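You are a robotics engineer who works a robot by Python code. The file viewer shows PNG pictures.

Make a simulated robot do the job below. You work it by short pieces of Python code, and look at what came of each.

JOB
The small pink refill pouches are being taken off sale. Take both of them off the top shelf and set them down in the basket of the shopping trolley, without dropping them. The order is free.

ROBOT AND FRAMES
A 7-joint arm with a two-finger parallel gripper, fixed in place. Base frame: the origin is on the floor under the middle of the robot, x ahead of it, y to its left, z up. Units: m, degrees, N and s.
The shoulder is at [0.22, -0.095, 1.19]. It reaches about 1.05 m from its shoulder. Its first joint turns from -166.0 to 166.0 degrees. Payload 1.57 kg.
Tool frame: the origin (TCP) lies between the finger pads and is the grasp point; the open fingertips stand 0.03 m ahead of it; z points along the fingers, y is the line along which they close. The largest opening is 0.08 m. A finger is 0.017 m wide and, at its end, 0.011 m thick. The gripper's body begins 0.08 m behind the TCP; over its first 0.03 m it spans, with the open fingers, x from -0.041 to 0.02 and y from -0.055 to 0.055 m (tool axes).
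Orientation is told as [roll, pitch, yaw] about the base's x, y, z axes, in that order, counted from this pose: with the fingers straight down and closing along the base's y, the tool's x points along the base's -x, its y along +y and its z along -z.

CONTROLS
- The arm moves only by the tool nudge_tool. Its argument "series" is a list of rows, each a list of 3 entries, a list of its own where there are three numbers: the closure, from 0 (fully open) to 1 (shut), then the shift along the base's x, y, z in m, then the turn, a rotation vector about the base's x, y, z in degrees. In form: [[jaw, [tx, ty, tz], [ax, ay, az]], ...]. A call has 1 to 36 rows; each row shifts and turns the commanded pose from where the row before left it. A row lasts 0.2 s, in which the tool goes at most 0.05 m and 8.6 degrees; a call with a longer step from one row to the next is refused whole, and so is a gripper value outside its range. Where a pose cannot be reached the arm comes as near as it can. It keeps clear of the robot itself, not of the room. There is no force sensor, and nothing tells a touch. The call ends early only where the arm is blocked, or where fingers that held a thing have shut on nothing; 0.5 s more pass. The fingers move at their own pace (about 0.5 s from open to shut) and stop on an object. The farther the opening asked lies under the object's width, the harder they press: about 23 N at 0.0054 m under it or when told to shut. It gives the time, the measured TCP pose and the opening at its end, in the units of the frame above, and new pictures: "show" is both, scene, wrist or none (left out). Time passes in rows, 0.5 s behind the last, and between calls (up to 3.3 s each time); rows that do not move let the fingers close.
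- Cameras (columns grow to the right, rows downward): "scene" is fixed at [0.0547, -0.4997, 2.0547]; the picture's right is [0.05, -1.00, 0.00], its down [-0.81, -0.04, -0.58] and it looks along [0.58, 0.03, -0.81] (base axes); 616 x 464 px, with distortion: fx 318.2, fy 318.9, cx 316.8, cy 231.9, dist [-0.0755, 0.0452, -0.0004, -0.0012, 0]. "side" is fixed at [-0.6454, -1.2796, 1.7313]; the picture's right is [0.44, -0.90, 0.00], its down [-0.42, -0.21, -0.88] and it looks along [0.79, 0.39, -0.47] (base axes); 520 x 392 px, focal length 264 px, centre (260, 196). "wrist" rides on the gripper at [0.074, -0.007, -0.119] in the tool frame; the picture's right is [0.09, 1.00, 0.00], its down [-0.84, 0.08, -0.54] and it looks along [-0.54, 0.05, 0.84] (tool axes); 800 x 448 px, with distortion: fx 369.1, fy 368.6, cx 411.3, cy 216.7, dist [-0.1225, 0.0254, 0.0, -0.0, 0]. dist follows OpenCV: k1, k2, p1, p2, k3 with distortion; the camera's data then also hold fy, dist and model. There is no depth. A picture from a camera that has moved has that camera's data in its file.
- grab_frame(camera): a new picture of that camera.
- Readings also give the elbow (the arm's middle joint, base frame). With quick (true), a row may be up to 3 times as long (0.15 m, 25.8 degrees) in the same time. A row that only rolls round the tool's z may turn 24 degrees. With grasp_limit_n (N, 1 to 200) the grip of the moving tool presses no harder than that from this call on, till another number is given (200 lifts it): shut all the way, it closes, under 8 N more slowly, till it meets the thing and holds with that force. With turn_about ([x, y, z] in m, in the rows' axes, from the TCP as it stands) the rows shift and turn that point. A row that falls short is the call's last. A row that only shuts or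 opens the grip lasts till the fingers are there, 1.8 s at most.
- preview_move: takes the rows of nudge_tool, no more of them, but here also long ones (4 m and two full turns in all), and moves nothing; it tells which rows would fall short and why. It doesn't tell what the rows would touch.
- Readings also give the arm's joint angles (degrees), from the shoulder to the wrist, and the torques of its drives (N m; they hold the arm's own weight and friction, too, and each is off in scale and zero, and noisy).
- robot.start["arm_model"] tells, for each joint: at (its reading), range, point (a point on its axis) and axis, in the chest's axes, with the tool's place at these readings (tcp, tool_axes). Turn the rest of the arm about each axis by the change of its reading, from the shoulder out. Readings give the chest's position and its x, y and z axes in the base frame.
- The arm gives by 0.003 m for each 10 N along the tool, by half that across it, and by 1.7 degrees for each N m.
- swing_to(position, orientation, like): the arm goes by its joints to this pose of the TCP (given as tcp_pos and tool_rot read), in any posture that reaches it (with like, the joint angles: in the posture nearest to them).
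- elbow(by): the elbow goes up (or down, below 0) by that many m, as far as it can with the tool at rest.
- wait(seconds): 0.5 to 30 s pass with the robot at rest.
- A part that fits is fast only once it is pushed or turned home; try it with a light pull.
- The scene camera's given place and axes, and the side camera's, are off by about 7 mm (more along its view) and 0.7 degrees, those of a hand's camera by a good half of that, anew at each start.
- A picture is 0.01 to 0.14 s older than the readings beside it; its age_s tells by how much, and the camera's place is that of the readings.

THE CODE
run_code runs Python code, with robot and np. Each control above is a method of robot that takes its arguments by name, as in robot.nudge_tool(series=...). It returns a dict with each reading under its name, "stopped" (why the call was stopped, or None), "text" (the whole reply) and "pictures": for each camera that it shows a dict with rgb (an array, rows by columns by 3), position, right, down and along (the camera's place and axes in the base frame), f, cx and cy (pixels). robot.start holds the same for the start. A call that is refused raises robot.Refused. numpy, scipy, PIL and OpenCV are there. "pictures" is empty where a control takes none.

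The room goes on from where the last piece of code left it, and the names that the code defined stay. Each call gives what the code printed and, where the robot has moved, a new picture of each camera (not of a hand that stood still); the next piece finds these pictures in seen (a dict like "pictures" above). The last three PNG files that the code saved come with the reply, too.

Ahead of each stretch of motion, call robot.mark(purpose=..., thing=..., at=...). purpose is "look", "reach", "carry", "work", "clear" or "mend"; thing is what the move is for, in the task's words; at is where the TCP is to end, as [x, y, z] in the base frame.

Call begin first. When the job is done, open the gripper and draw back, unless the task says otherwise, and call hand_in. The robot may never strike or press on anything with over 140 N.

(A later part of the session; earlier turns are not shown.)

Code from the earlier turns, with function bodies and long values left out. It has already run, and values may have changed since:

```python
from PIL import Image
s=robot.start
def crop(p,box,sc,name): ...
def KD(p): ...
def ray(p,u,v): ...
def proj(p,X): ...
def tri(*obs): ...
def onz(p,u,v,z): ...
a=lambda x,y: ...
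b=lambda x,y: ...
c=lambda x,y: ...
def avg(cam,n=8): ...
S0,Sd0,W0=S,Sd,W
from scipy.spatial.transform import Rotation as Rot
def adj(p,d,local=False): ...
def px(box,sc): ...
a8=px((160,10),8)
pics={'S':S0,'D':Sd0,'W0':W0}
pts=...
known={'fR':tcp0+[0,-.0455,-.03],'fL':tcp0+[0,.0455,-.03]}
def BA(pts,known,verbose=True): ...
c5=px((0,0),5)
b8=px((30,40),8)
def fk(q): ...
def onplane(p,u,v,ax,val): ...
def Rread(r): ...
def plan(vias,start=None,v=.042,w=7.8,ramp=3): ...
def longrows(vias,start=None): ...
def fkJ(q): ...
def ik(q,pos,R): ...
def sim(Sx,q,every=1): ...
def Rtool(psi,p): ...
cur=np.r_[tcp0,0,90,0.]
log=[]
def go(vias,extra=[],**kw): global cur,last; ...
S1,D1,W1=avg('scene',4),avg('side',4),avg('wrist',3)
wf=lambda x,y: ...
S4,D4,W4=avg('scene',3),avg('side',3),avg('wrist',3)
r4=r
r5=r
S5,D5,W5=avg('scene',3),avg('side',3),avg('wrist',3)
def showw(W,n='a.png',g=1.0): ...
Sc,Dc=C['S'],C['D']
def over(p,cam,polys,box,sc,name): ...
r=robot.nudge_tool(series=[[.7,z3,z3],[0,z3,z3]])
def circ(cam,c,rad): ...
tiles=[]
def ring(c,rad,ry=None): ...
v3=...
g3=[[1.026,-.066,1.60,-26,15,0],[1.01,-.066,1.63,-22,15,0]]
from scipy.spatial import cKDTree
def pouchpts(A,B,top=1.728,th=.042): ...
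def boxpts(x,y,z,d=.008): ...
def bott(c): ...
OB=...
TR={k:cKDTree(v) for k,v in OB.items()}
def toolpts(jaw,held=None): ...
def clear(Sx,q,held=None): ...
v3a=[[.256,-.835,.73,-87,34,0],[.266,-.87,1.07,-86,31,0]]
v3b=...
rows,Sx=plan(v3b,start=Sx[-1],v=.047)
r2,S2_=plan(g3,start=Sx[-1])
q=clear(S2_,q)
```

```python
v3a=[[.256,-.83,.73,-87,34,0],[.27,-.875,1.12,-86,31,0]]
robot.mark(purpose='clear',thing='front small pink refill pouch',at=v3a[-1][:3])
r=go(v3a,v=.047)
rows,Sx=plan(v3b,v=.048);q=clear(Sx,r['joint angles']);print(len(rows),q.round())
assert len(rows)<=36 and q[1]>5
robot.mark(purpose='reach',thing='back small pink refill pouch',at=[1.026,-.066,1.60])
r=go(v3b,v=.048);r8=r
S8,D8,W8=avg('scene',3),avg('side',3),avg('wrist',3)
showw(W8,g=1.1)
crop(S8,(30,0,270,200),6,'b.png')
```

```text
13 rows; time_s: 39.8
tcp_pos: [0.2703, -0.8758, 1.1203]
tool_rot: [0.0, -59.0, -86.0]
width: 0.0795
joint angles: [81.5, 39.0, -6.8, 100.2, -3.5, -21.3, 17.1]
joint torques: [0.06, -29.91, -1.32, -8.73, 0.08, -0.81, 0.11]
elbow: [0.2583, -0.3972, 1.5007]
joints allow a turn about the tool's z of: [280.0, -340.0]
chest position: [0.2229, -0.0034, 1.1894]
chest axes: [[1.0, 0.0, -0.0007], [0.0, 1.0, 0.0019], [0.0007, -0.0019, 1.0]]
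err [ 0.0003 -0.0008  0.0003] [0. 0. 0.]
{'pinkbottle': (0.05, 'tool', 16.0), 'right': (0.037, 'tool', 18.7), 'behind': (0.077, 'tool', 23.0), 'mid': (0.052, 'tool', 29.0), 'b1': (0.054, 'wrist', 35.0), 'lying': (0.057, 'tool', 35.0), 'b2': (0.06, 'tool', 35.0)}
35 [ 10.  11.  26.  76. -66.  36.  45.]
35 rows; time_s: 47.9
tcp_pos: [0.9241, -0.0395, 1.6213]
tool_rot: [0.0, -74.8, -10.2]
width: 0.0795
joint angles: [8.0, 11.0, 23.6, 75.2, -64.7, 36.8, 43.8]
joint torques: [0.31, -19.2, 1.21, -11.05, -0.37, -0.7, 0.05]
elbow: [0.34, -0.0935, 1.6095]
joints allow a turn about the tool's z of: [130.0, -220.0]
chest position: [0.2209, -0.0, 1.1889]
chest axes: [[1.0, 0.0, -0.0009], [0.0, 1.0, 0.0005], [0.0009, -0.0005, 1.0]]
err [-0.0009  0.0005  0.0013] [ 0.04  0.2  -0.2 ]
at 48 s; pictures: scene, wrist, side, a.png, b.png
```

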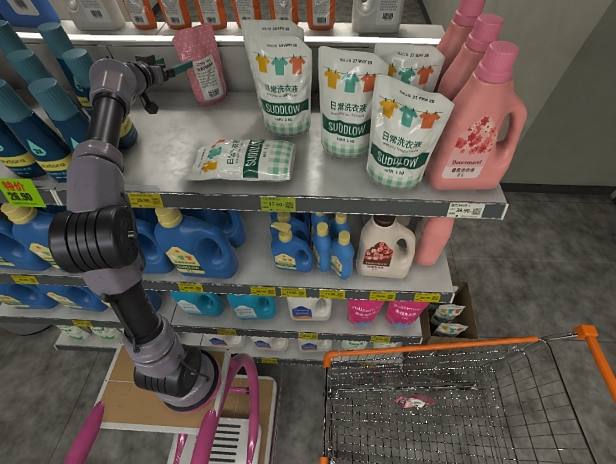

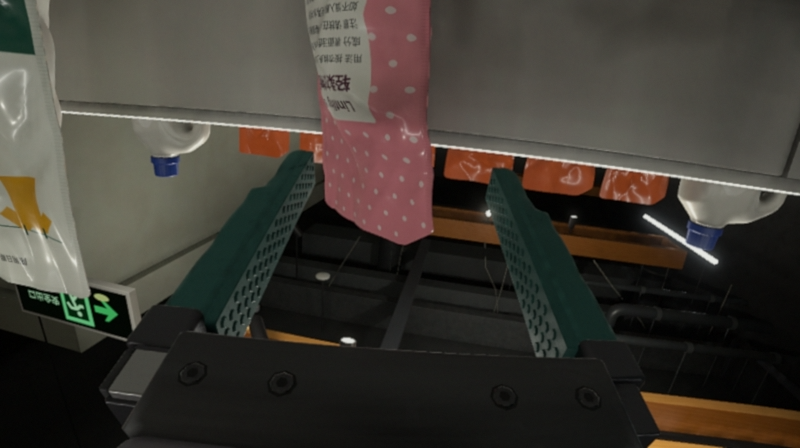

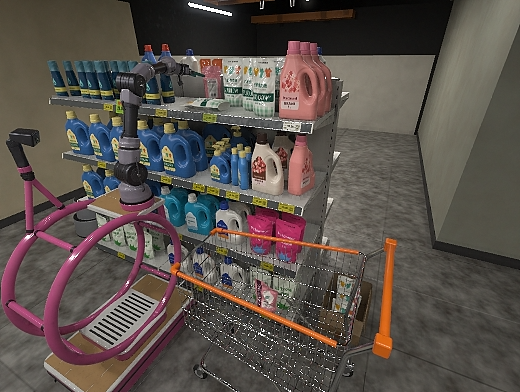

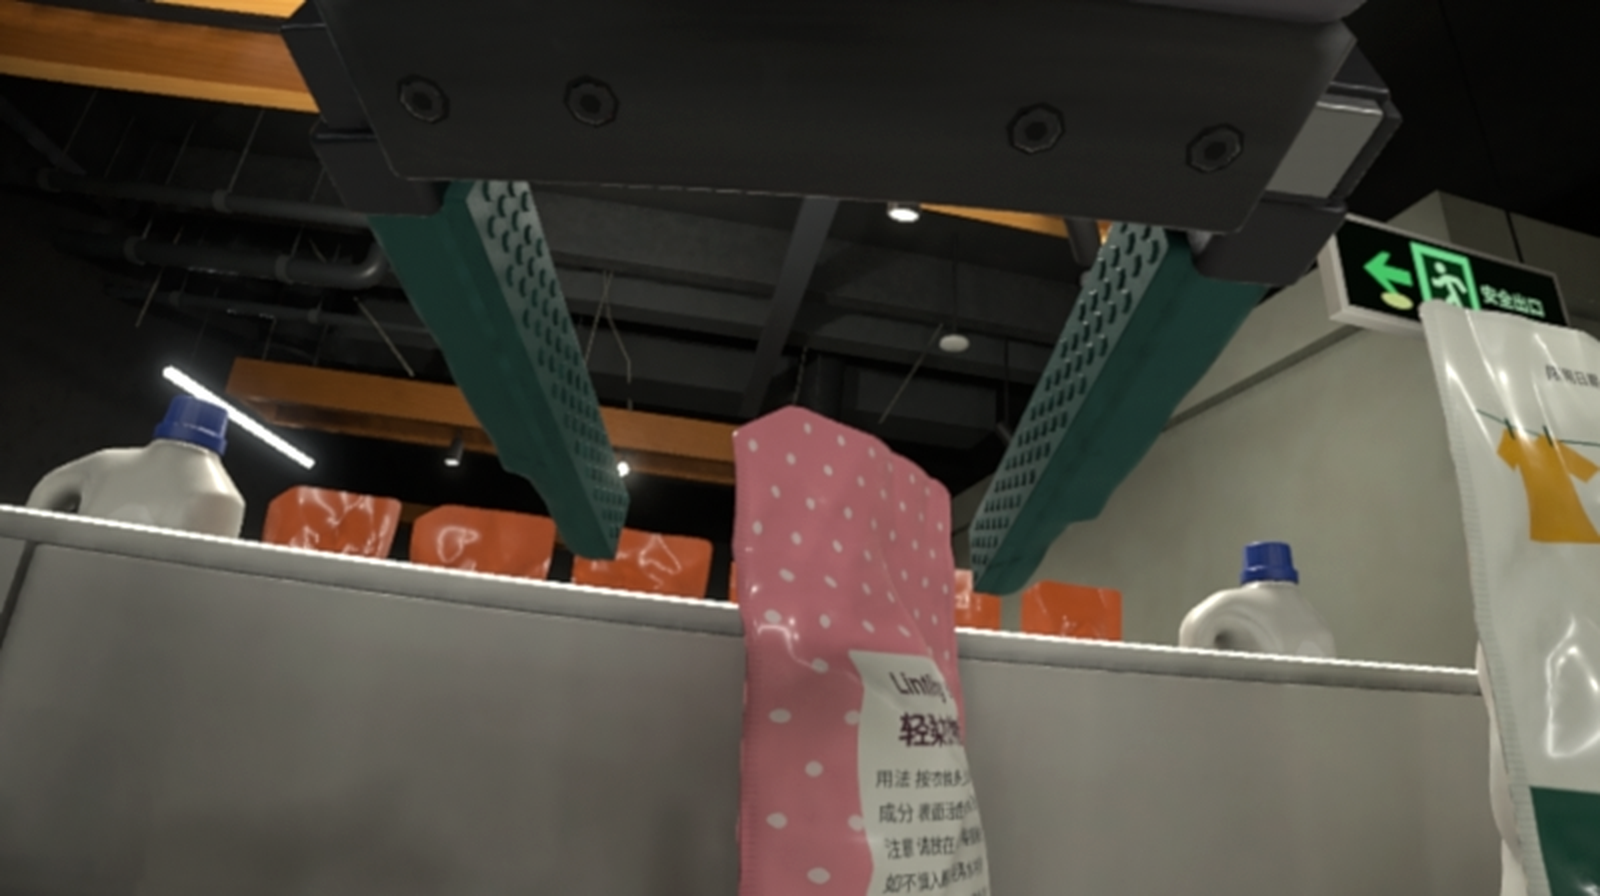

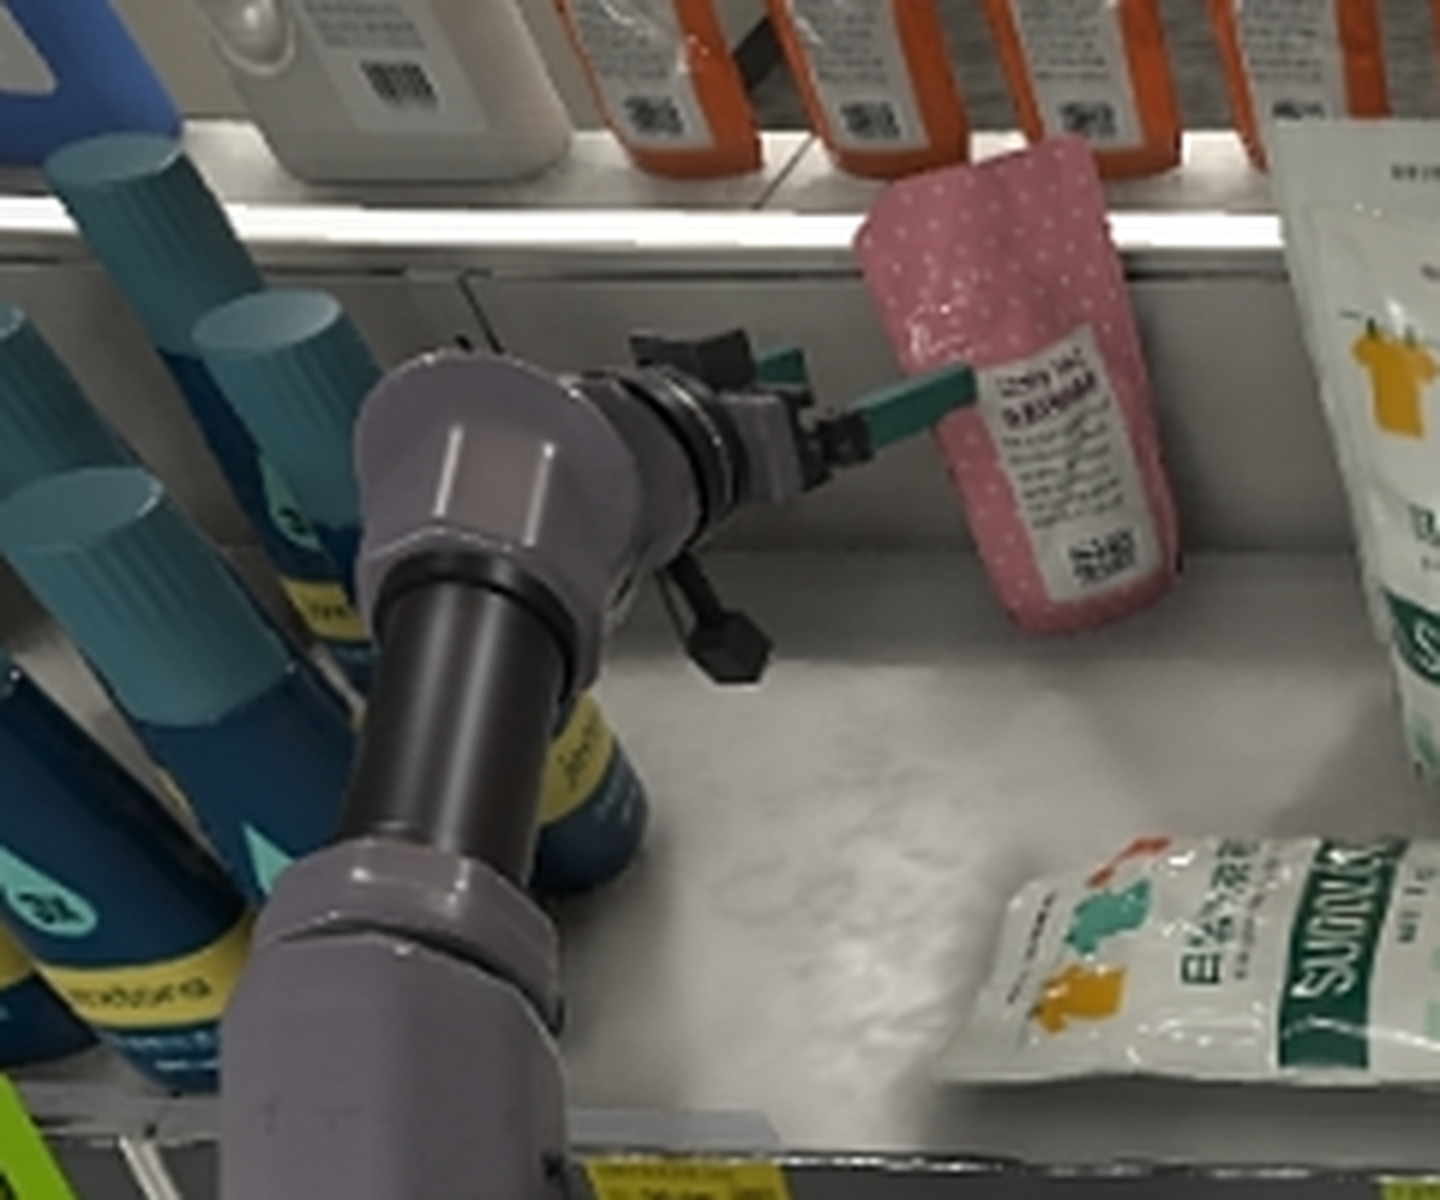

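```python
pics['W8']=W8;g6=px((30,0),6);h6=px((0,10),6)
pts['bTL']['W8']=wf(732,433);pts['bTR']['W8']=wf(950,486);pts['bLabTL']['W8']=wf(848,650)
pts['bTc']={'S':a8(143,165),'W8':wf(792,404)}
pts['seam']={'S':h6(640,218),'W8':wf(32,542)}
pts['mid2TL']={'S':a8(648,83),'W8':wf(1418,299)}
pts['t8']={'S':g6(968,382)};known['t8']=np.array(r8['tcp_pos'])+Rread(r8)@[0,-.0455,.03]
pts['t4'].pop('S',None)
cal,C,X=BA(pts,known,False);Sc,Dc=C['S'],C['D'];Wc=C['W8']
for n in ['bTL','bTc','bTR','bLabTL','bLabTR','bBar','seam','mid2TL','t8']: print(n,X[n].round(4),{k:(proj(C[k],X[n])[0]-uv).round(1).tolist() for k,uv in pts[n].items()})
# near edge: wrist rays against the scene's left silhouette
edge=np.array([a8(*p) for p in [(98,245),(135,345),(185,455),(225,540),(265,650),(310,750)]])
ee=np.vstack([np.linspace(A,B,20) for A,B in zip(edge[:-1],edge[1:])])
for uv in [(735,540),(743,640),(744,720),(739,820),(740,890)]:
    print('edge',min((tri((Wc,*wf(*uv)),(Sc,*e)) for e in ee),key=lambda t:t[1][0]))
for uv in [(957,640),(965,740),(988,880)]: print('right sil',[onplane(Wc,*wf(*uv),0,x) for x in (1.02,1.04,1.06)])
print('b2',onz(Sc,*c5(372,265),1.704))
```

```text
[-0.4 -0.2 -0.4 -0.2 -0.7  0.6  0.3  0.7  0.3  0.1  0.6  0.3  1.4  0.4 -0.7  0.3 -0.3  0.8]
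bTL [ 0.9988 -0.0318  1.6575] {'S': [-0.1, 0.1], 'D': [0.2, -1.3], 'W8': [-0.1, -0.3]}
bTc [ 1.0125 -0.0512  1.6754] {'S': [0.1, 0.0], 'W8': [0.1, 0.1]}
bTR [ 1.0755 -0.1314  1.6738] {'S': [0.0, 0.0], 'D': [0.0, -0.0], 'W8': [0.1, 0.1]}
bLabTL [ 0.9927 -0.0701  1.596 ] {'S': [-0.1, -0.1], 'D': [-0.1, -0.5], 'W8': [-0.1, -0.5]}
bLabTR [ 1.0527 -0.1149  1.5918] {'S': [-0.1, 0.1], 'D': [0.4, -0.2]}
bBar [ 0.9959 -0.1106  1.4944] {'S': [0.0, -0.0], 'D': [-0.0, 0.0]}
seam [1.0731 0.2254 1.6048] {'S': [0.2, -0.2], 'W8': [0.5, 0.0]}
mid2TL [ 0.9534 -0.2551  1.7235] {'S': [0.2, 0.2], 'W8': [0.5, 0.7]}
t8 [ 0.9452 -0.0897  1.6145] {'S': [-0.1, 0.2]}
edge (array([ 0.9909, -0.0355,  1.6233]), [0.0002, 0.0002])
edge (array([ 0.9891, -0.0398,  1.5963]), [0.0003, 0.0003])
edge (array([ 0.9886, -0.0423,  1.5752]), [0.0002, 0.0002])
edge (array([ 0.9925, -0.0436,  1.5498]), [0.0001, 0.0001])
edge (array([ 0.9902, -0.0453,  1.5328]), [0.0001, 0.0001])
right sil [array([ 1.02 , -0.113,  1.604]), array([ 1.04 , -0.121,  1.606]), array([ 1.06 , -0.13 ,  1.608])]
right sil [array([ 1.02 , -0.117,  1.573]), array([ 1.04 , -0.125,  1.572]), array([ 1.06 , -0.134,  1.571])]
right sil [array([ 1.02 , -0.126,  1.531]), array([ 1.04 , -0.135,  1.526]), array([ 1.06 , -0.145,  1.522])]
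b2 [0.8113 0.1297 1.704 ]
at 48 s; pictures: none, as the robot has not moved
```

```python
OB['wall']=boxpts((1.071,1.12),(-.4,.2),(1.45,1.62),.004);TR['wall']=cKDTree(OB['wall'])
cur[:3]=r['tcp_pos']
g3=[[.965,-.052,1.612,-18,17,0],[1.010,-.076,1.604,-29.5,19,.1]]
rows,Sx=plan(g3,v=.03,w=6);q=clear(Sx,r['joint angles']);sim(Sx,r['joint angles'],2)
for x in Sx: print(((np.array([[.991,-.0355,1.623],[1.02,-.113,1.6],[.999,-.032,1.657]])-x[:3])@Rtool(*x[3:5])).round(3).tolist())
robot.mark(purpose='reach',thing='back small pink refill pouch',at=g3[-1][:3])
r=go(g3,extra=[.1,1,1],v=.03,w=6);r9=r
S9,D9,W9=avg('scene',3),avg('side',3),avg('wrist',1)
showw(W9,g=1.1)
crop(S9,(30,0,270,200),6,'b.png')
```

```text
{'b1': (0.054, 'wrist', 1.0), 'b2': (0.021, 'wrist', 6.0), 'lying': (0.05, 'elbow', 6.0), 'wall': (0.011, 'tool', 6.0), 'shelf': (0.063, 'elbow', 6.0)}
0 [  0.92  -0.04   1.62 -10.    15.  ] [  8.  11.  23.  76. -65.  36.  44.] e0.000 elb [ 0.34 -0.09  1.61] wr [ 0.71  -0.002  1.68 ]
2 [  0.95  -0.05   1.62 -14.47  16.2 ] [  5.  15.  22.  70. -70.  43.  45.] e0.000 elb [ 0.37 -0.09  1.6 ] wr [0.739 0.008 1.678]
4 [  0.99  -0.06   1.61 -24.44  18.23] [ -1.  25.  18.  55. -78.  58.  42.] e0.000 elb [ 0.44 -0.08  1.57] wr [0.797 0.024 1.677]
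6 [  1.01  -0.08   1.6  -29.5   19.  ] [ -4.  30.  15.  46. -80.  65.  39.] e0.000 elb [ 0.47 -0.06  1.55] wr [0.825 0.029 1.677]
[[-0.019, 0.016, 0.063], [-0.007, -0.056, 0.109], [-0.053, 0.02, 0.061]]
[[-0.019, 0.018, 0.053], [-0.008, -0.053, 0.102], [-0.053, 0.023, 0.051]]
[[-0.018, 0.021, 0.035], [-0.009, -0.047, 0.087], [-0.053, 0.026, 0.032]]
[[-0.015, 0.025, 0.008], [-0.009, -0.039, 0.066], [-0.05, 0.031, 0.004]]
[[-0.011, 0.026, -0.017], [-0.008, -0.032, 0.045], [-0.045, 0.033, -0.022]]
[[-0.008, 0.026, -0.033], [-0.006, -0.029, 0.033], [-0.042, 0.033, -0.039]]
[[-0.006, 0.026, -0.041], [-0.005, -0.027, 0.027], [-0.04, 0.033, -0.047]]
9 rows; time_s: 51.7
tcp_pos: [1.011, -0.0764, 1.6043]
tool_rot: [0.2, -71.0, -29.6]
width: 0.0099
joint angles: [-5.0, 30.6, 14.1, 45.5, -79.1, 65.0, 38.4]
joint torques: [-0.69, -31.52, 0.59, -12.77, -1.2, -1.12, -0.14]
elbow: [0.472, -0.0629, 1.5435]
joints allow a turn about the tool's z of: [130.0, -210.0]
chest position: [0.2212, 0.0001, 1.1889]
chest axes: [[1.0, 0.0, -0.0012], [0.0, 1.0, 0.0004], [0.0012, -0.0004, 1.0]]
err [ 0.001  -0.0004  0.0003] [ 0.06 -0.03  0.09]
at 53 s; pictures: scene, wrist, side, a.png, b.png
```

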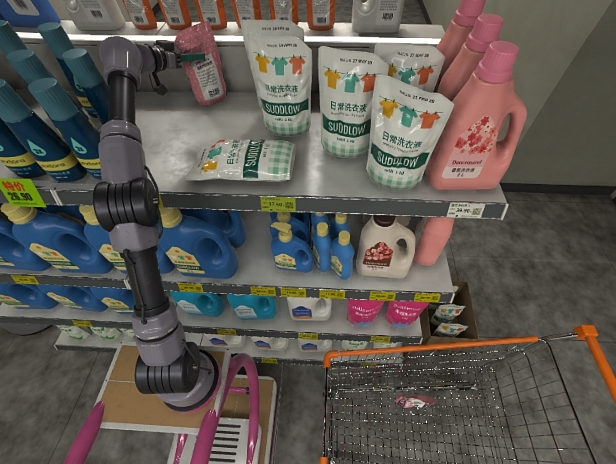

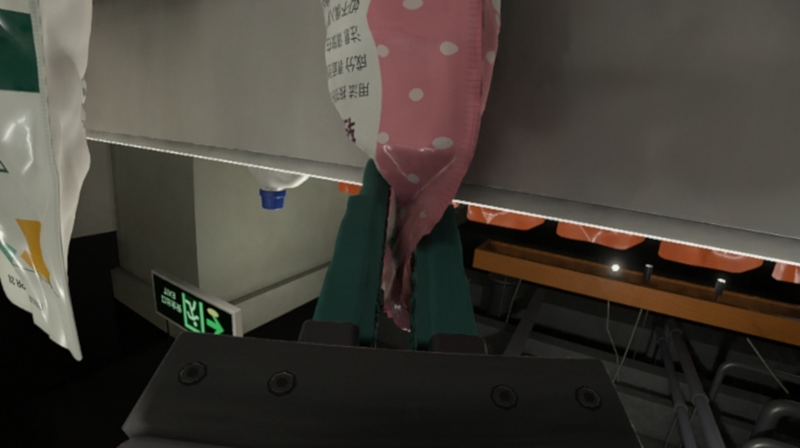

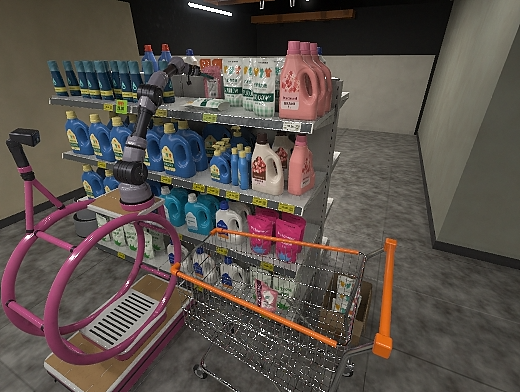

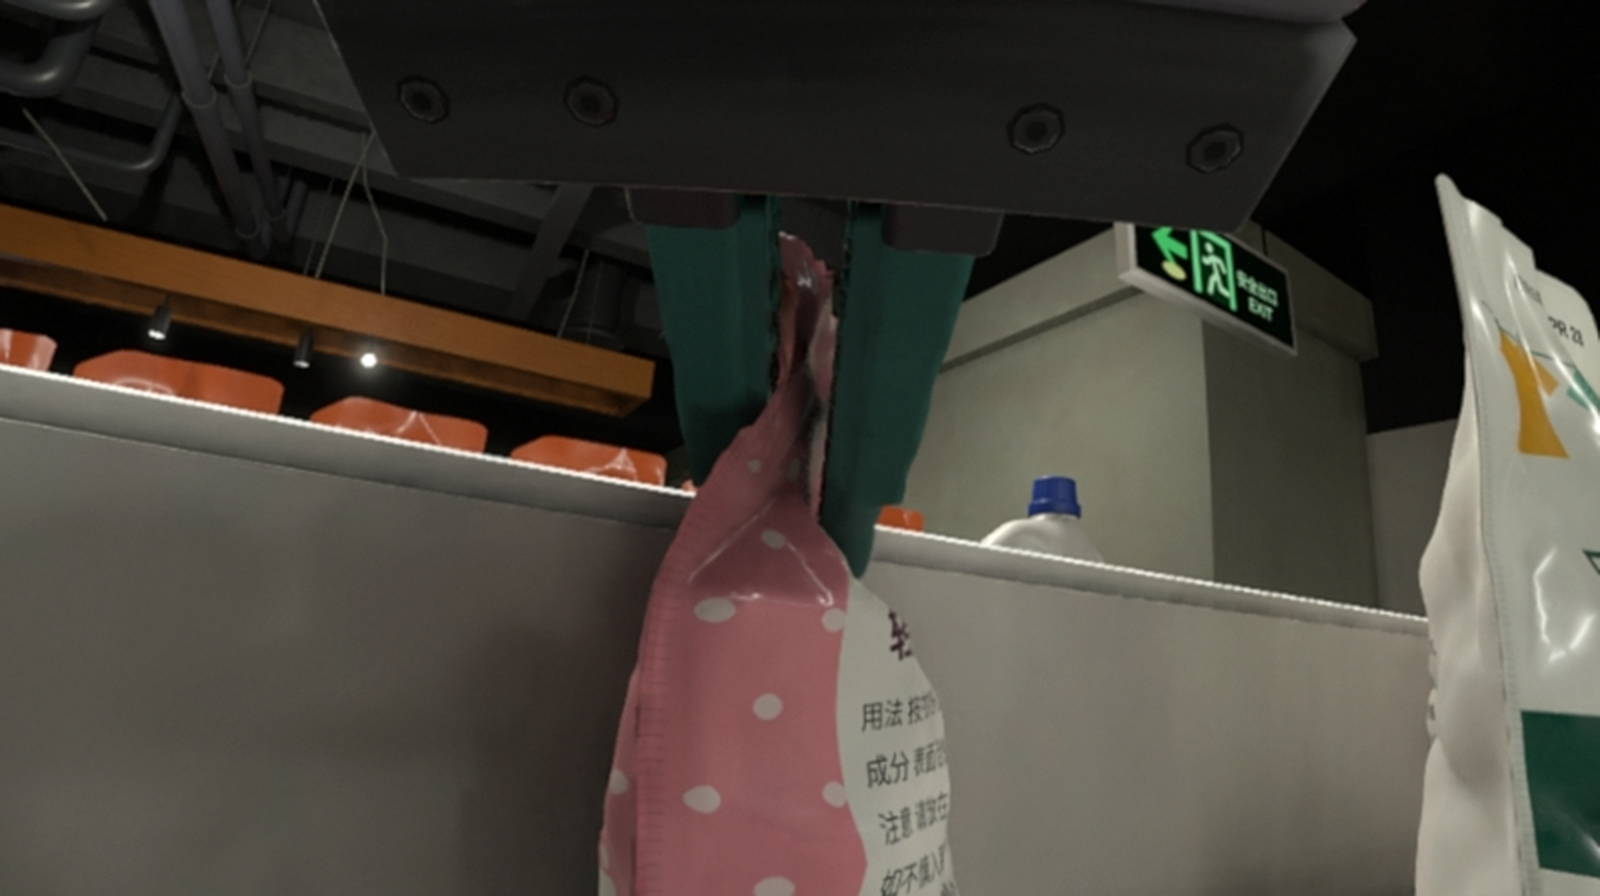

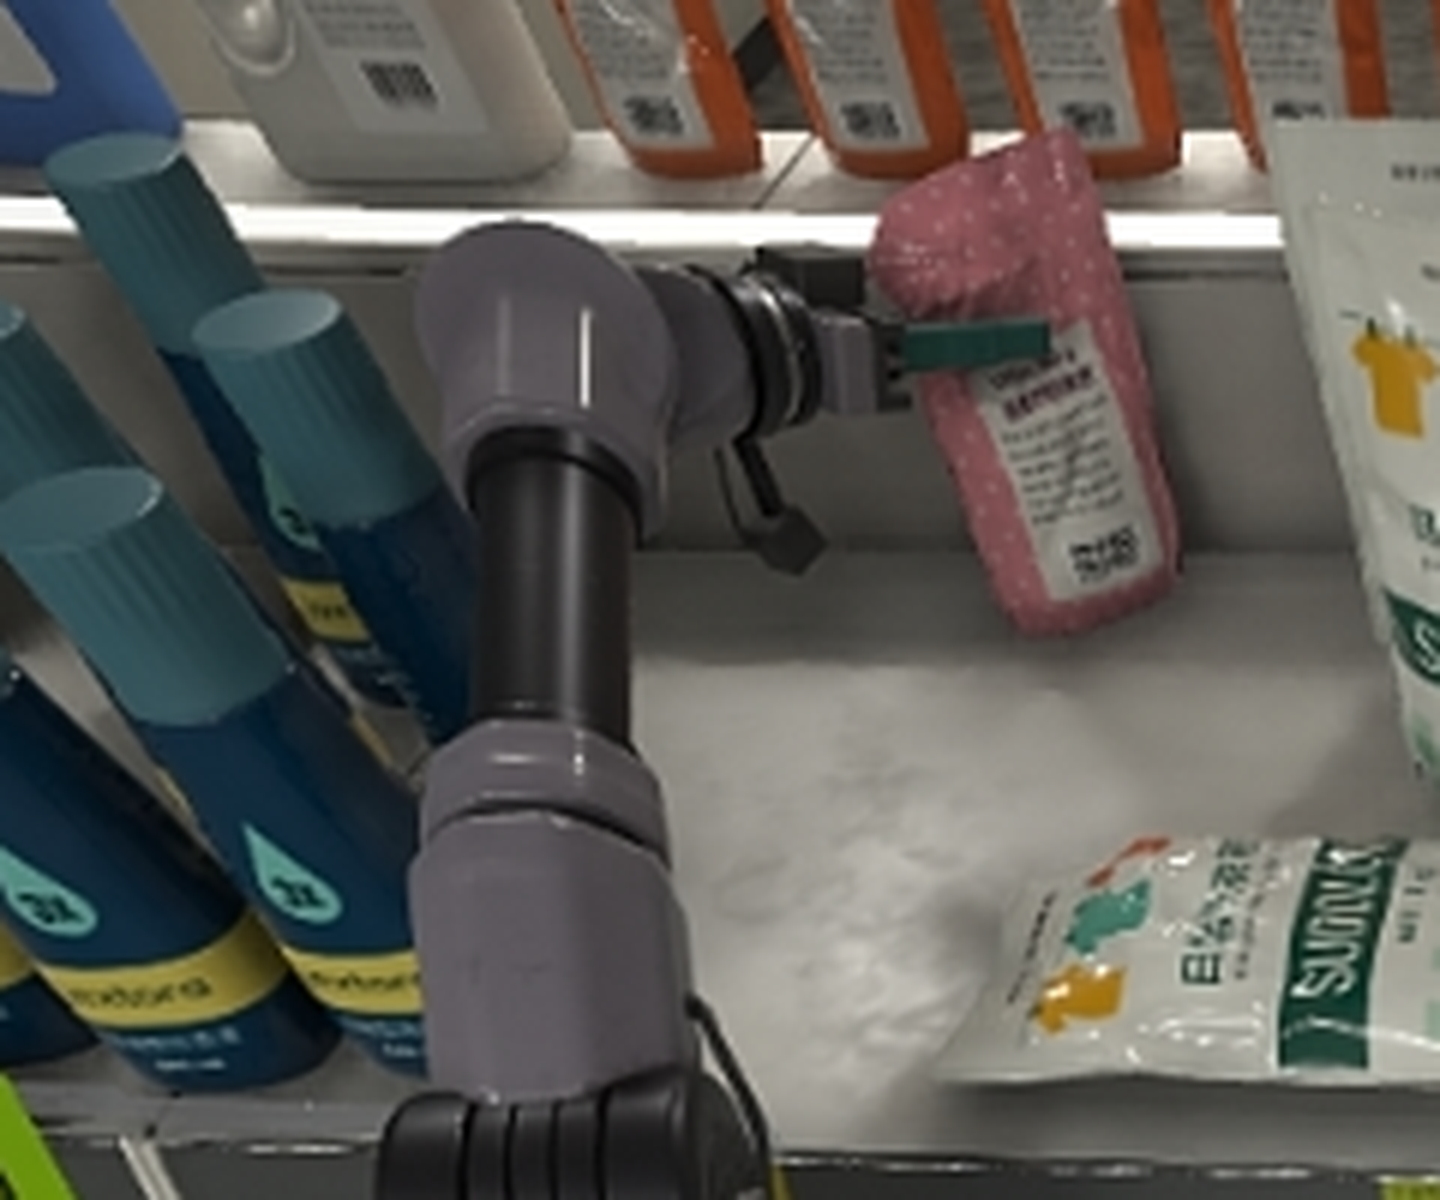

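```python
robot.mark(purpose='carry',thing='back small pink refill pouch',at=[.115,-.895,.655])
held=(boxpts((-.05,.09),(-.04,.04),(-.17,.07),.015)@Rot.from_euler('z',-29.5,degrees=True).as_matrix().T)@Rtool(-29.5,19)
v4=[[1.0,-.079,1.628,-29,19,1],[.968,-.09,1.655,-29,19,1]]
rows,Sx=plan(v4,v=.025,ramp=2);q=clear(Sx,r['joint angles'])
r=go(v4,v=.025,ramp=2);r10=r
S10,D10,W10=avg('scene',2),avg('side',2),avg('wrist',1)
showw(W10,g=1.1)
crop(S10,(30,0,270,200),6,'b.png');crop(D10,(160,40,260,120),10,'c.png')
v5=[[.895,-.125,1.72,-33,19,1],[.765,-.25,1.755,-56,19,1],[.61,-.44,1.745,-88,19,1],[.45,-.69,1.65,-95,19,1],[.25,-.89,1.45,-96,19,1],[.13,-.92,1.15,-97,19,1]]
rows,Sx=plan(v5);print(len(rows));sim(Sx,r['joint angles'],3);q=clear(Sx,r['joint angles'],held)
v6=[[.115,-.895,.655,-97,19,1]]
rows2,Sx2=plan(v6,start=Sx[-1]);sim(Sx2,q,4);clear(Sx2,q,held)
print(robot.preview_move(series=longrows(v5+v6))['text'])
```

```text
{'shelf': (0.063, 'elbow', 0.0), 'b1': (0.066, 'fore', 0.0), 'b2': (0.021, 'wrist', 0.0), 'lying': (0.051, 'elbow', 0.0), 'wall': (0.029, 'tool', 0.0)}
4 rows; time_s: 54.2
tcp_pos: [0.9699, -0.088, 1.6554]
tool_rot: [-0.1, -71.0, -28.8]
width: 0.0088
joint angles: [-2.3, 25.4, 17.6, 46.4, -78.1, 68.0, 32.8]
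joint torques: [-0.46, -29.13, 0.6, -12.7, -1.51, -1.49, 0.05]
elbow: [0.4412, -0.0736, 1.5681]
joints allow a turn about the tool's z of: [140.0, -200.0]
chest position: [0.2212, 0.0001, 1.1889]
chest axes: [[1.0, 0.0001, -0.0012], [-0.0001, 1.0, 0.0004], [0.0012, -0.0004, 1.0]]
err [0.0019 0.002  0.0004] [-0.03  0.02  0.11]
39
0 [  0.97  -0.09   1.66 -29.    19.  ] [ -2.  25.  18.  47. -78.  67.  33.] e0.000 elb [ 0.44 -0.07  1.57] wr [0.782 0.013 1.728]
3 [  0.91  -0.11   1.71 -31.68  19.  ] [ -1.  20.  17.  46. -77.  74.  27.] e0.000 elb [ 0.41 -0.08  1.59] wr [ 0.731 -0.003  1.783]
6 [  0.82  -0.19   1.75 -44.43  19.  ] [  2.  12.  12.  51. -81.  82.  26.] e0.000 elb [ 0.35 -0.09  1.61] wr [ 0.669 -0.04   1.82 ]
9 [  0.74  -0.28   1.75 -61.72  19.  ] [  5.   7.   6.  56. -88.  91.  28.] e0.000 elb [ 0.31 -0.1   1.62] wr [ 0.637 -0.093  1.828]
12 [  0.66  -0.38   1.75 -80.56  19.  ] [ 10.   5.  -0.  59. -94.  98.  29.] e0.000 elb [ 0.3  -0.11  1.62] wr [ 0.624 -0.165  1.823]
15 [  0.59  -0.47   1.74 -89.6   19.  ] [ 19.   3.  -6.  63. -88.  90.  32.] e0.000 elb [ 0.28 -0.12  1.62] wr [ 0.585 -0.262  1.813]
18 [  0.52  -0.58   1.71 -93.03  19.  ] [ 28.   3. -13.  69. -77.  74.  36.] e0.000 elb [ 0.27 -0.13  1.62] wr [ 0.536 -0.364  1.78 ]
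21 [  0.46  -0.67   1.66 -94.84  19.  ] [ 38.   6. -19.  74. -65.  56.  40.] e0.000 elb [ 0.27 -0.15  1.62] wr [ 0.481 -0.461  1.733]
24 [  0.39  -0.76   1.61 -95.4   19.  ] [ 49.  10. -23.  77. -52.  39.  40.] e0.000 elb [ 0.28 -0.19  1.61] wr [ 0.413 -0.548  1.679]
27 [  0.32  -0.84   1.54 -95.68  19.  ] [ 61.  17. -21.  78. -40.  24.  36.] e0.000 elb [ 0.28 -0.24  1.6 ] wr [ 0.343 -0.625  1.613]
30 [  0.25  -0.89   1.45 -95.99  19.  ] [ 71.  23. -20.  81. -33.   9.  38.] e0.000 elb [ 0.28 -0.29  1.58] wr [ 0.274 -0.678  1.527]
33 [  0.2   -0.91   1.35 -96.39  19.  ] [ 70.  31. -30.  89. -27. -10.  46.] e0.000 elb [ 0.29 -0.34  1.55] wr [ 0.219 -0.697  1.418]
36 [  0.15  -0.92   1.23 -96.76  19.  ] [ 70.  41. -35.  93. -15. -27.  48.] e0.000 elb [ 0.3 -0.4  1.5] wr [ 0.177 -0.707  1.303]
39 [  0.13  -0.92   1.15 -97.    19.  ] [ 72.  49. -36.  94.  -8. -36.  49.] e0.000 elb [ 0.31 -0.43  1.45] wr [ 0.156 -0.709  1.223]
{'shelf': (0.035, 'tool', 0.0), 'b1': (0.072, 'fore', 0.0), 'b2': (0.044, 'wrist', 0.0), 'wall': (0.005, 'tool', 0.0), 'lying': (0.027, 'tool', 3.7), 'mid2': (0.036, 'tool', 4.3), 'mid': (0.001, 'tool', 7.3), 'behind': (0.062, 'tool', 11.3), 'right': (0.036, 'tool', 16.0)}
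0 [  0.13  -0.92   1.15 -97.    19.  ] [ 72.  49. -35.  94.  -7. -36.  48.] e0.000 elb [ 0.3  -0.43  1.45] wr [ 0.156 -0.709  1.223]
4 [  0.13  -0.91   1.03 -97.    19.  ] [ 73.  61. -34.  94.   5. -48.  48.] e0.000 elb [ 0.31 -0.48  1.37] wr [ 0.152 -0.703  1.1  ]
8 [  0.12  -0.91   0.86 -97.    19.  ] [ 76.  79. -31.  86.  18. -57.  47.] e0.000 elb [ 0.31 -0.52  1.24] wr [ 0.147 -0.694  0.935]
12 [  0.12  -0.9    0.7  -97.    19.  ] [ 80.  99. -29.  66.  27. -58.  42.] e0.000 elb [ 0.28 -0.51  1.09] wr [ 0.142 -0.686  0.77 ]
14 [  0.12  -0.9    0.66 -97.    19.  ] [ 81. 104. -29.  59.  29. -56.  40.] e0.000 elb [ 0.26 -0.5   1.05] wr [ 0.141 -0.684  0.728]
{'p1': (0.03, 'tool', 11.7), 'nearwall': (0.074, 'tool', 13.7), 'rim': (0.035, 'elbow', 14.0), 'farwall': (0.07, 'elbow', 14.0)}
every row is in reach
at 55 s; pictures: scene, wrist, side, a.png, b.png, c.png
```

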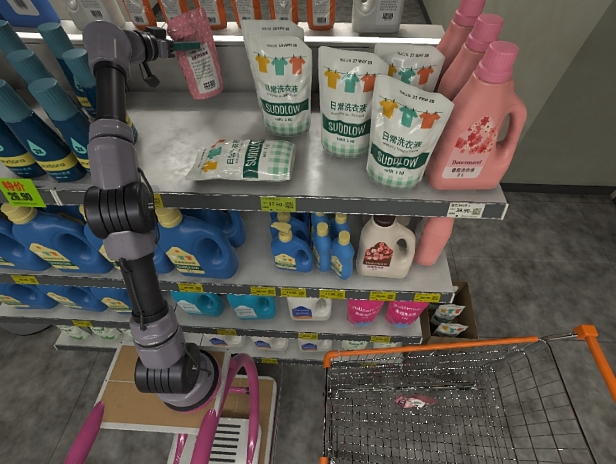

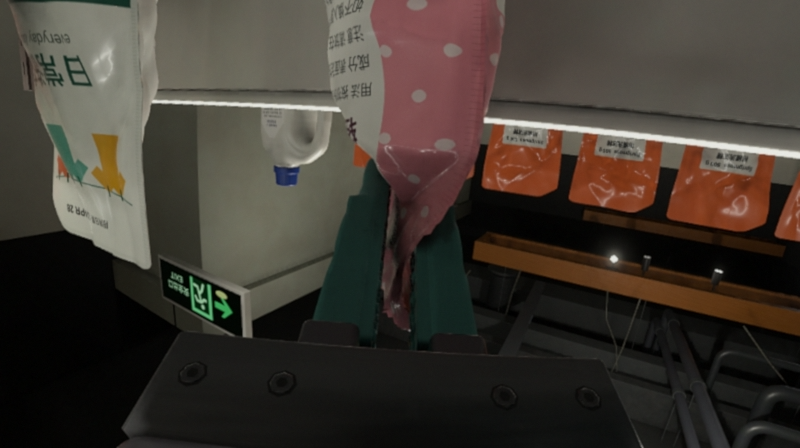

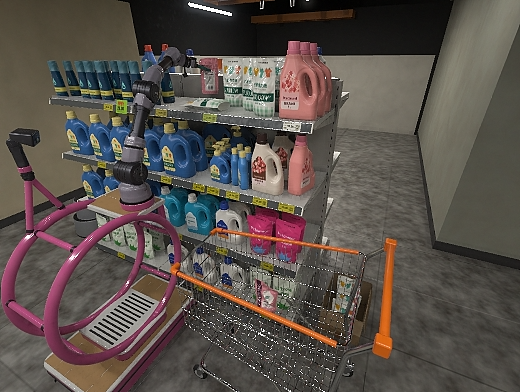

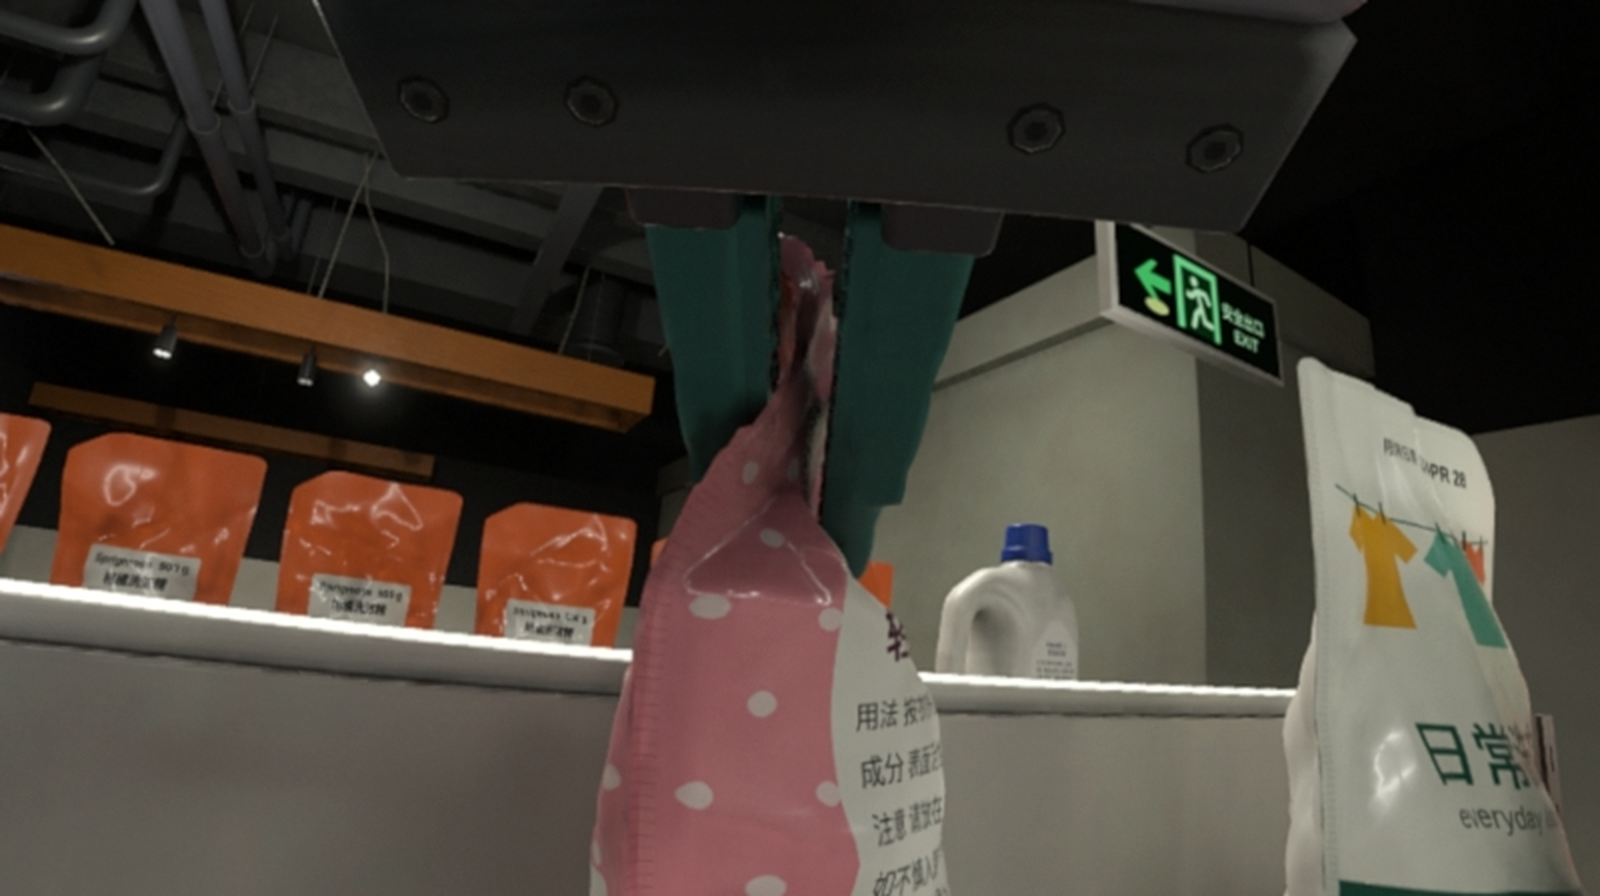

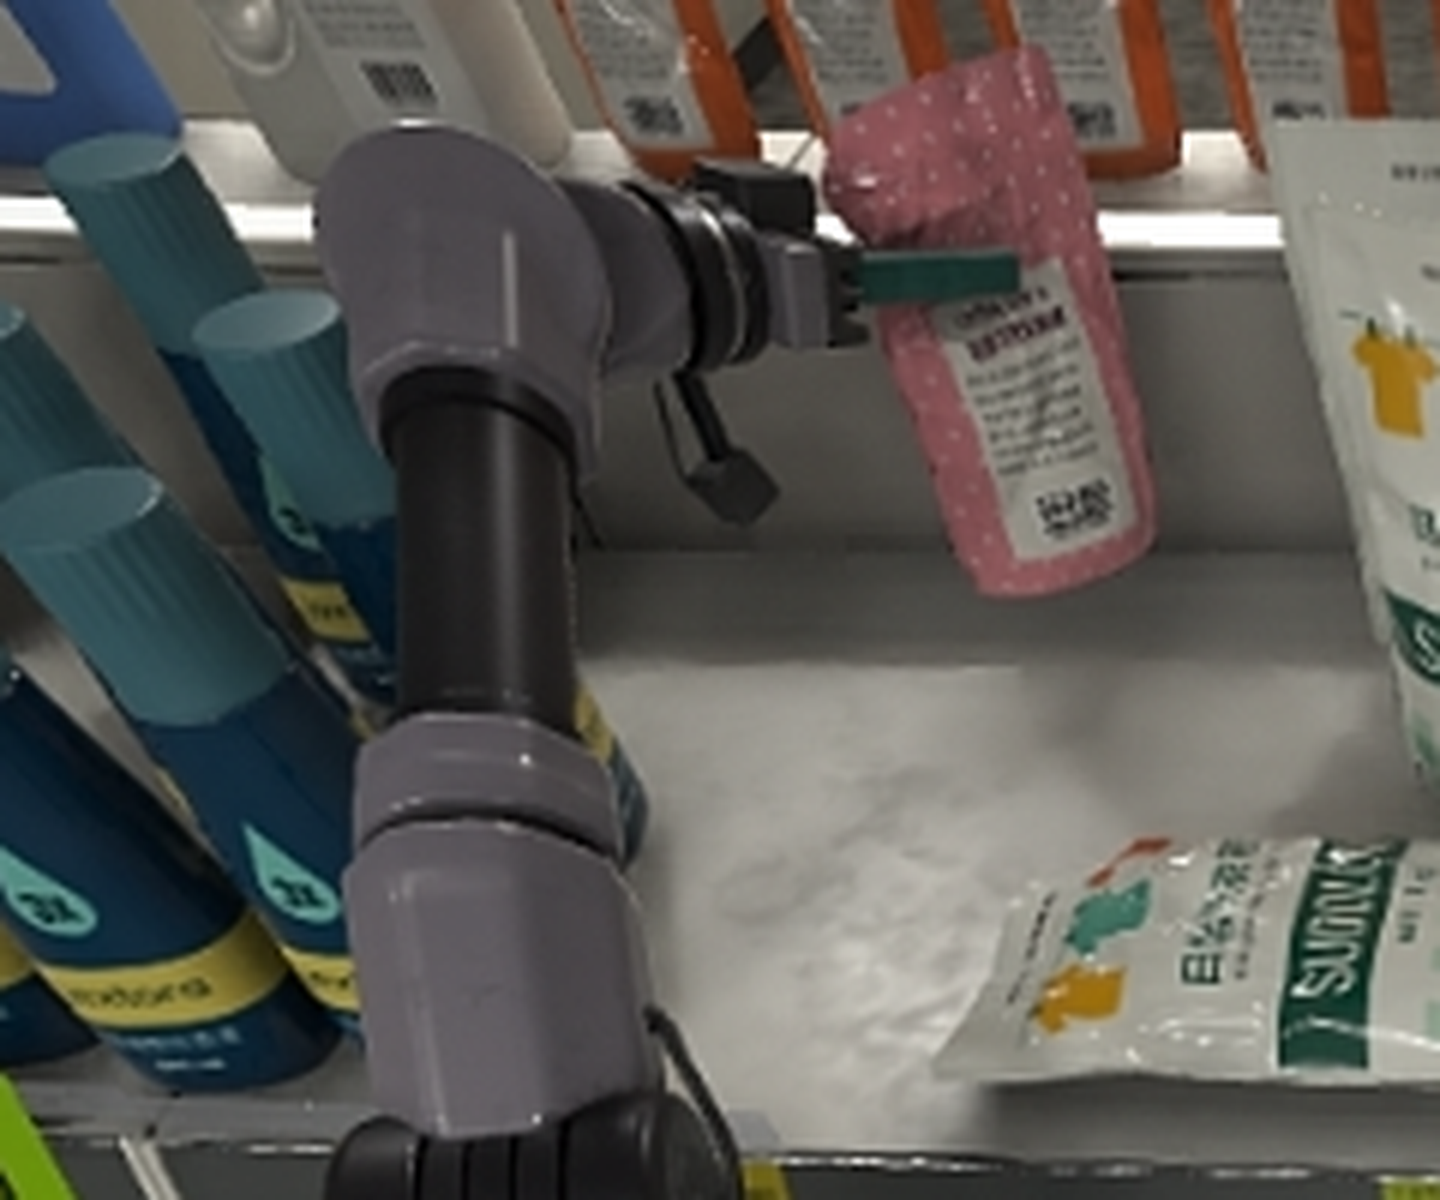

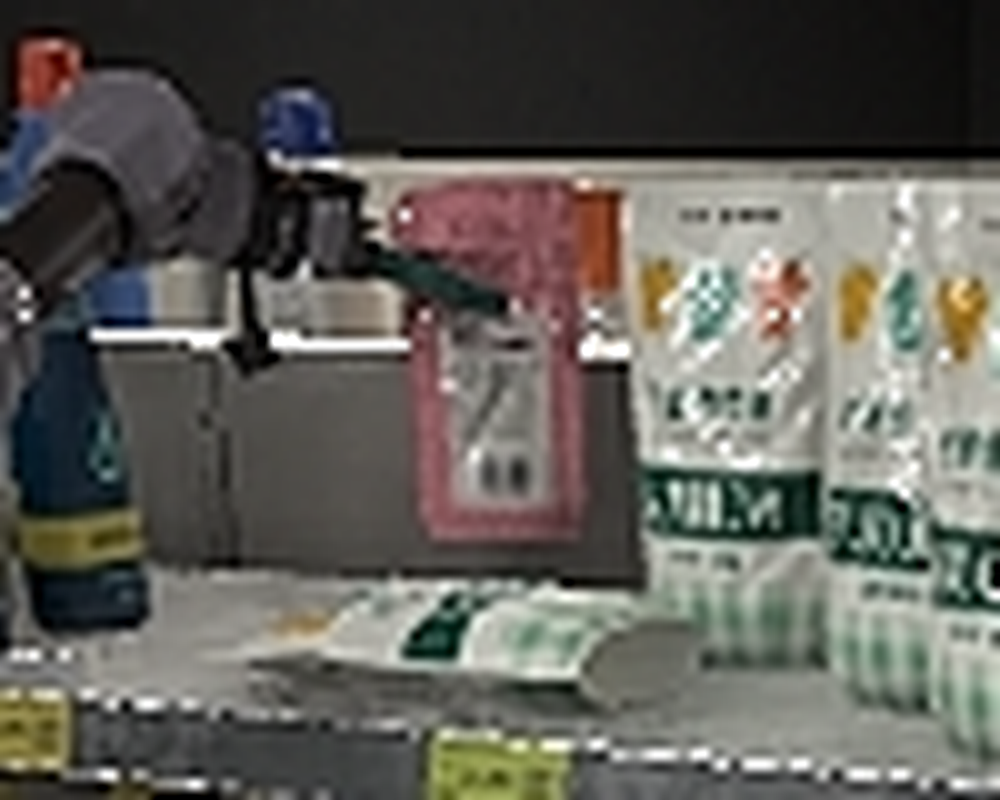

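```python
held=(boxpts((-.05,.085),(-.035,.035),(-.17,.07),.012)@Rot.from_euler('z',-48,degrees=True).as_matrix().T)@Rtool(-29.5,19)
v5=[[.87,-.11,1.725,-32,19,1],[.73,-.235,1.77,-60,19,1],[.60,-.44,1.76,-88,19,1],[.45,-.70,1.66,-91,19,1],[.24,-.90,1.45,-90,19,1],[.135,-.92,1.15,-93,19,1]]
rows,Sx=plan(v5,v=.047);print(len(rows));sim(Sx,r['joint angles'],3);q=clear(Sx,r['joint angles'],held)
v6=[[.12,-.90,.655,-94,19,1]]
rows2,Sx2=plan(v6,start=Sx[-1]);sim(Sx2,q,4);clear(Sx2,q,held)
print(robot.preview_move(series=longrows(v5+v6))['text'])
```

```text
36
0 [  0.97  -0.09   1.66 -29.    19.  ] [ -2.  25.  18.  47. -78.  67.  33.] e0.000 elb [ 0.44 -0.07  1.57] wr [0.782 0.013 1.728]
3 [  0.9   -0.1    1.71 -30.74  19.  ] [ -1.  17.  18.  50. -77.  73.  28.] e0.000 elb [ 0.39 -0.08  1.59] wr [0.713 0.007 1.784]
6 [  0.79  -0.17   1.76 -45.84  19.  ] [ -1.   9.  12.  53. -85.  87.  26.] e0.000 elb [ 0.33 -0.08  1.61] wr [ 0.64  -0.017  1.832]
9 [  0.7   -0.27   1.77 -67.05  19.  ] [  2.   5.   5.  56. -95.  99.  25.] e0.000 elb [ 0.3  -0.09  1.62] wr [ 0.617 -0.078  1.843]
12 [  0.63  -0.39   1.76 -84.88  19.  ] [ 10.   5.  -2.  57. -96. 101.  26.] e0.000 elb [ 0.3  -0.11  1.62] wr [ 0.609 -0.18   1.837]
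15 [  0.56  -0.51   1.75 -89.32  19.  ] [ 23.   3.  -9.  63. -82.  84.  30.] e0.000 elb [ 0.27 -0.12  1.62] wr [ 0.558 -0.298  1.82 ]
18 [  0.5   -0.63   1.7  -90.69  19.  ] [ 34.   4. -17.  69. -66.  63.  33.] e0.000 elb [ 0.27 -0.14  1.62] wr [ 0.501 -0.413  1.774]
21 [  0.43  -0.73   1.64 -90.96  19.  ] [ 45.   8. -21.  74. -49.  43.  32.] e0.000 elb [ 0.28 -0.17  1.62] wr [ 0.431 -0.515  1.716]
24 [  0.35  -0.82   1.58 -90.54  19.  ] [ 61.  14. -19.  76. -29.  26.  22.] e0.000 elb [ 0.28 -0.23  1.6 ] wr [ 0.349 -0.605  1.649]
27 [  0.27  -0.89   1.49 -90.06  19.  ] [ 80.  21.  -7.  77. -13.  12.  11.] e0.000 elb [ 0.25 -0.29  1.58] wr [ 0.266 -0.675  1.562]
30 [  0.2   -0.91   1.37 -90.37  19.  ] [93. 27.  2. 86. -8. -5. 10.] e0.000 elb [ 0.21 -0.33  1.56] wr [ 0.202 -0.697  1.443]
33 [  0.16  -0.92   1.24 -91.8   19.  ] [ 96.  36.   1.  92.  -4. -23.  13.] e0.000 elb [ 0.19 -0.38  1.52] wr [ 0.162 -0.706  1.313]
36 [  0.13  -0.92   1.15 -93.    19.  ] [ 96.  43.  -1.  94.   1. -33.  14.] e0.000 elb [ 0.18 -0.42  1.48] wr [ 0.146 -0.708  1.223]
{'shelf': (0.035, 'tool', 0.0), 'b1': (0.07, 'fore', 1.7), 'b2': (0.044, 'wrist', 0.0), 'wall': (0.02, 'tool', 0.0), 'mid2': (0.068, 'tool', 2.7), 'lying': (0.024, 'tool', 3.3), 'mid': (0.031, 'tool', 7.0), 'right': (0.066, 'tool', 14.7)}
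0 [  0.13  -0.92   1.15 -93.    19.  ] [ 95.  43.  -2.  94.  -0. -33.  16.] e0.000 elb [ 0.19 -0.42  1.48] wr [ 0.146 -0.708  1.223]
4 [  0.13  -0.92   1.03 -93.25  19.  ] [ 96.  55.  -2.  94.   6. -46.  17.] e0.000 elb [ 0.18 -0.47  1.41] wr [ 0.143 -0.703  1.1  ]
8 [  0.13  -0.91   0.86 -93.58  19.  ] [ 97.  73.  -1.  85.  11. -58.  18.] e0.000 elb [ 0.17 -0.52  1.28] wr [ 0.14  -0.696  0.935]
12 [  0.12  -0.9    0.7  -93.92  19.  ] [ 97.  94.  -1.  65.  11. -59.  19.] e0.000 elb [ 0.16 -0.52  1.12] wr [ 0.136 -0.689  0.769]
14 [  0.12  -0.9    0.66 -94.    19.  ] [ 97. 101.  -1.  58.  11. -58.  18.] e0.000 elb [ 0.16 -0.51  1.07] wr [ 0.135 -0.688  0.728]
{'nearwall': (0.065, 'tool', 13.7), 'p1': (0.03, 'tool', 11.7), 'rim': (0.054, 'elbow', 14.0)}
every row is in reach
at 55 s; pictures: scene, wrist, side
```

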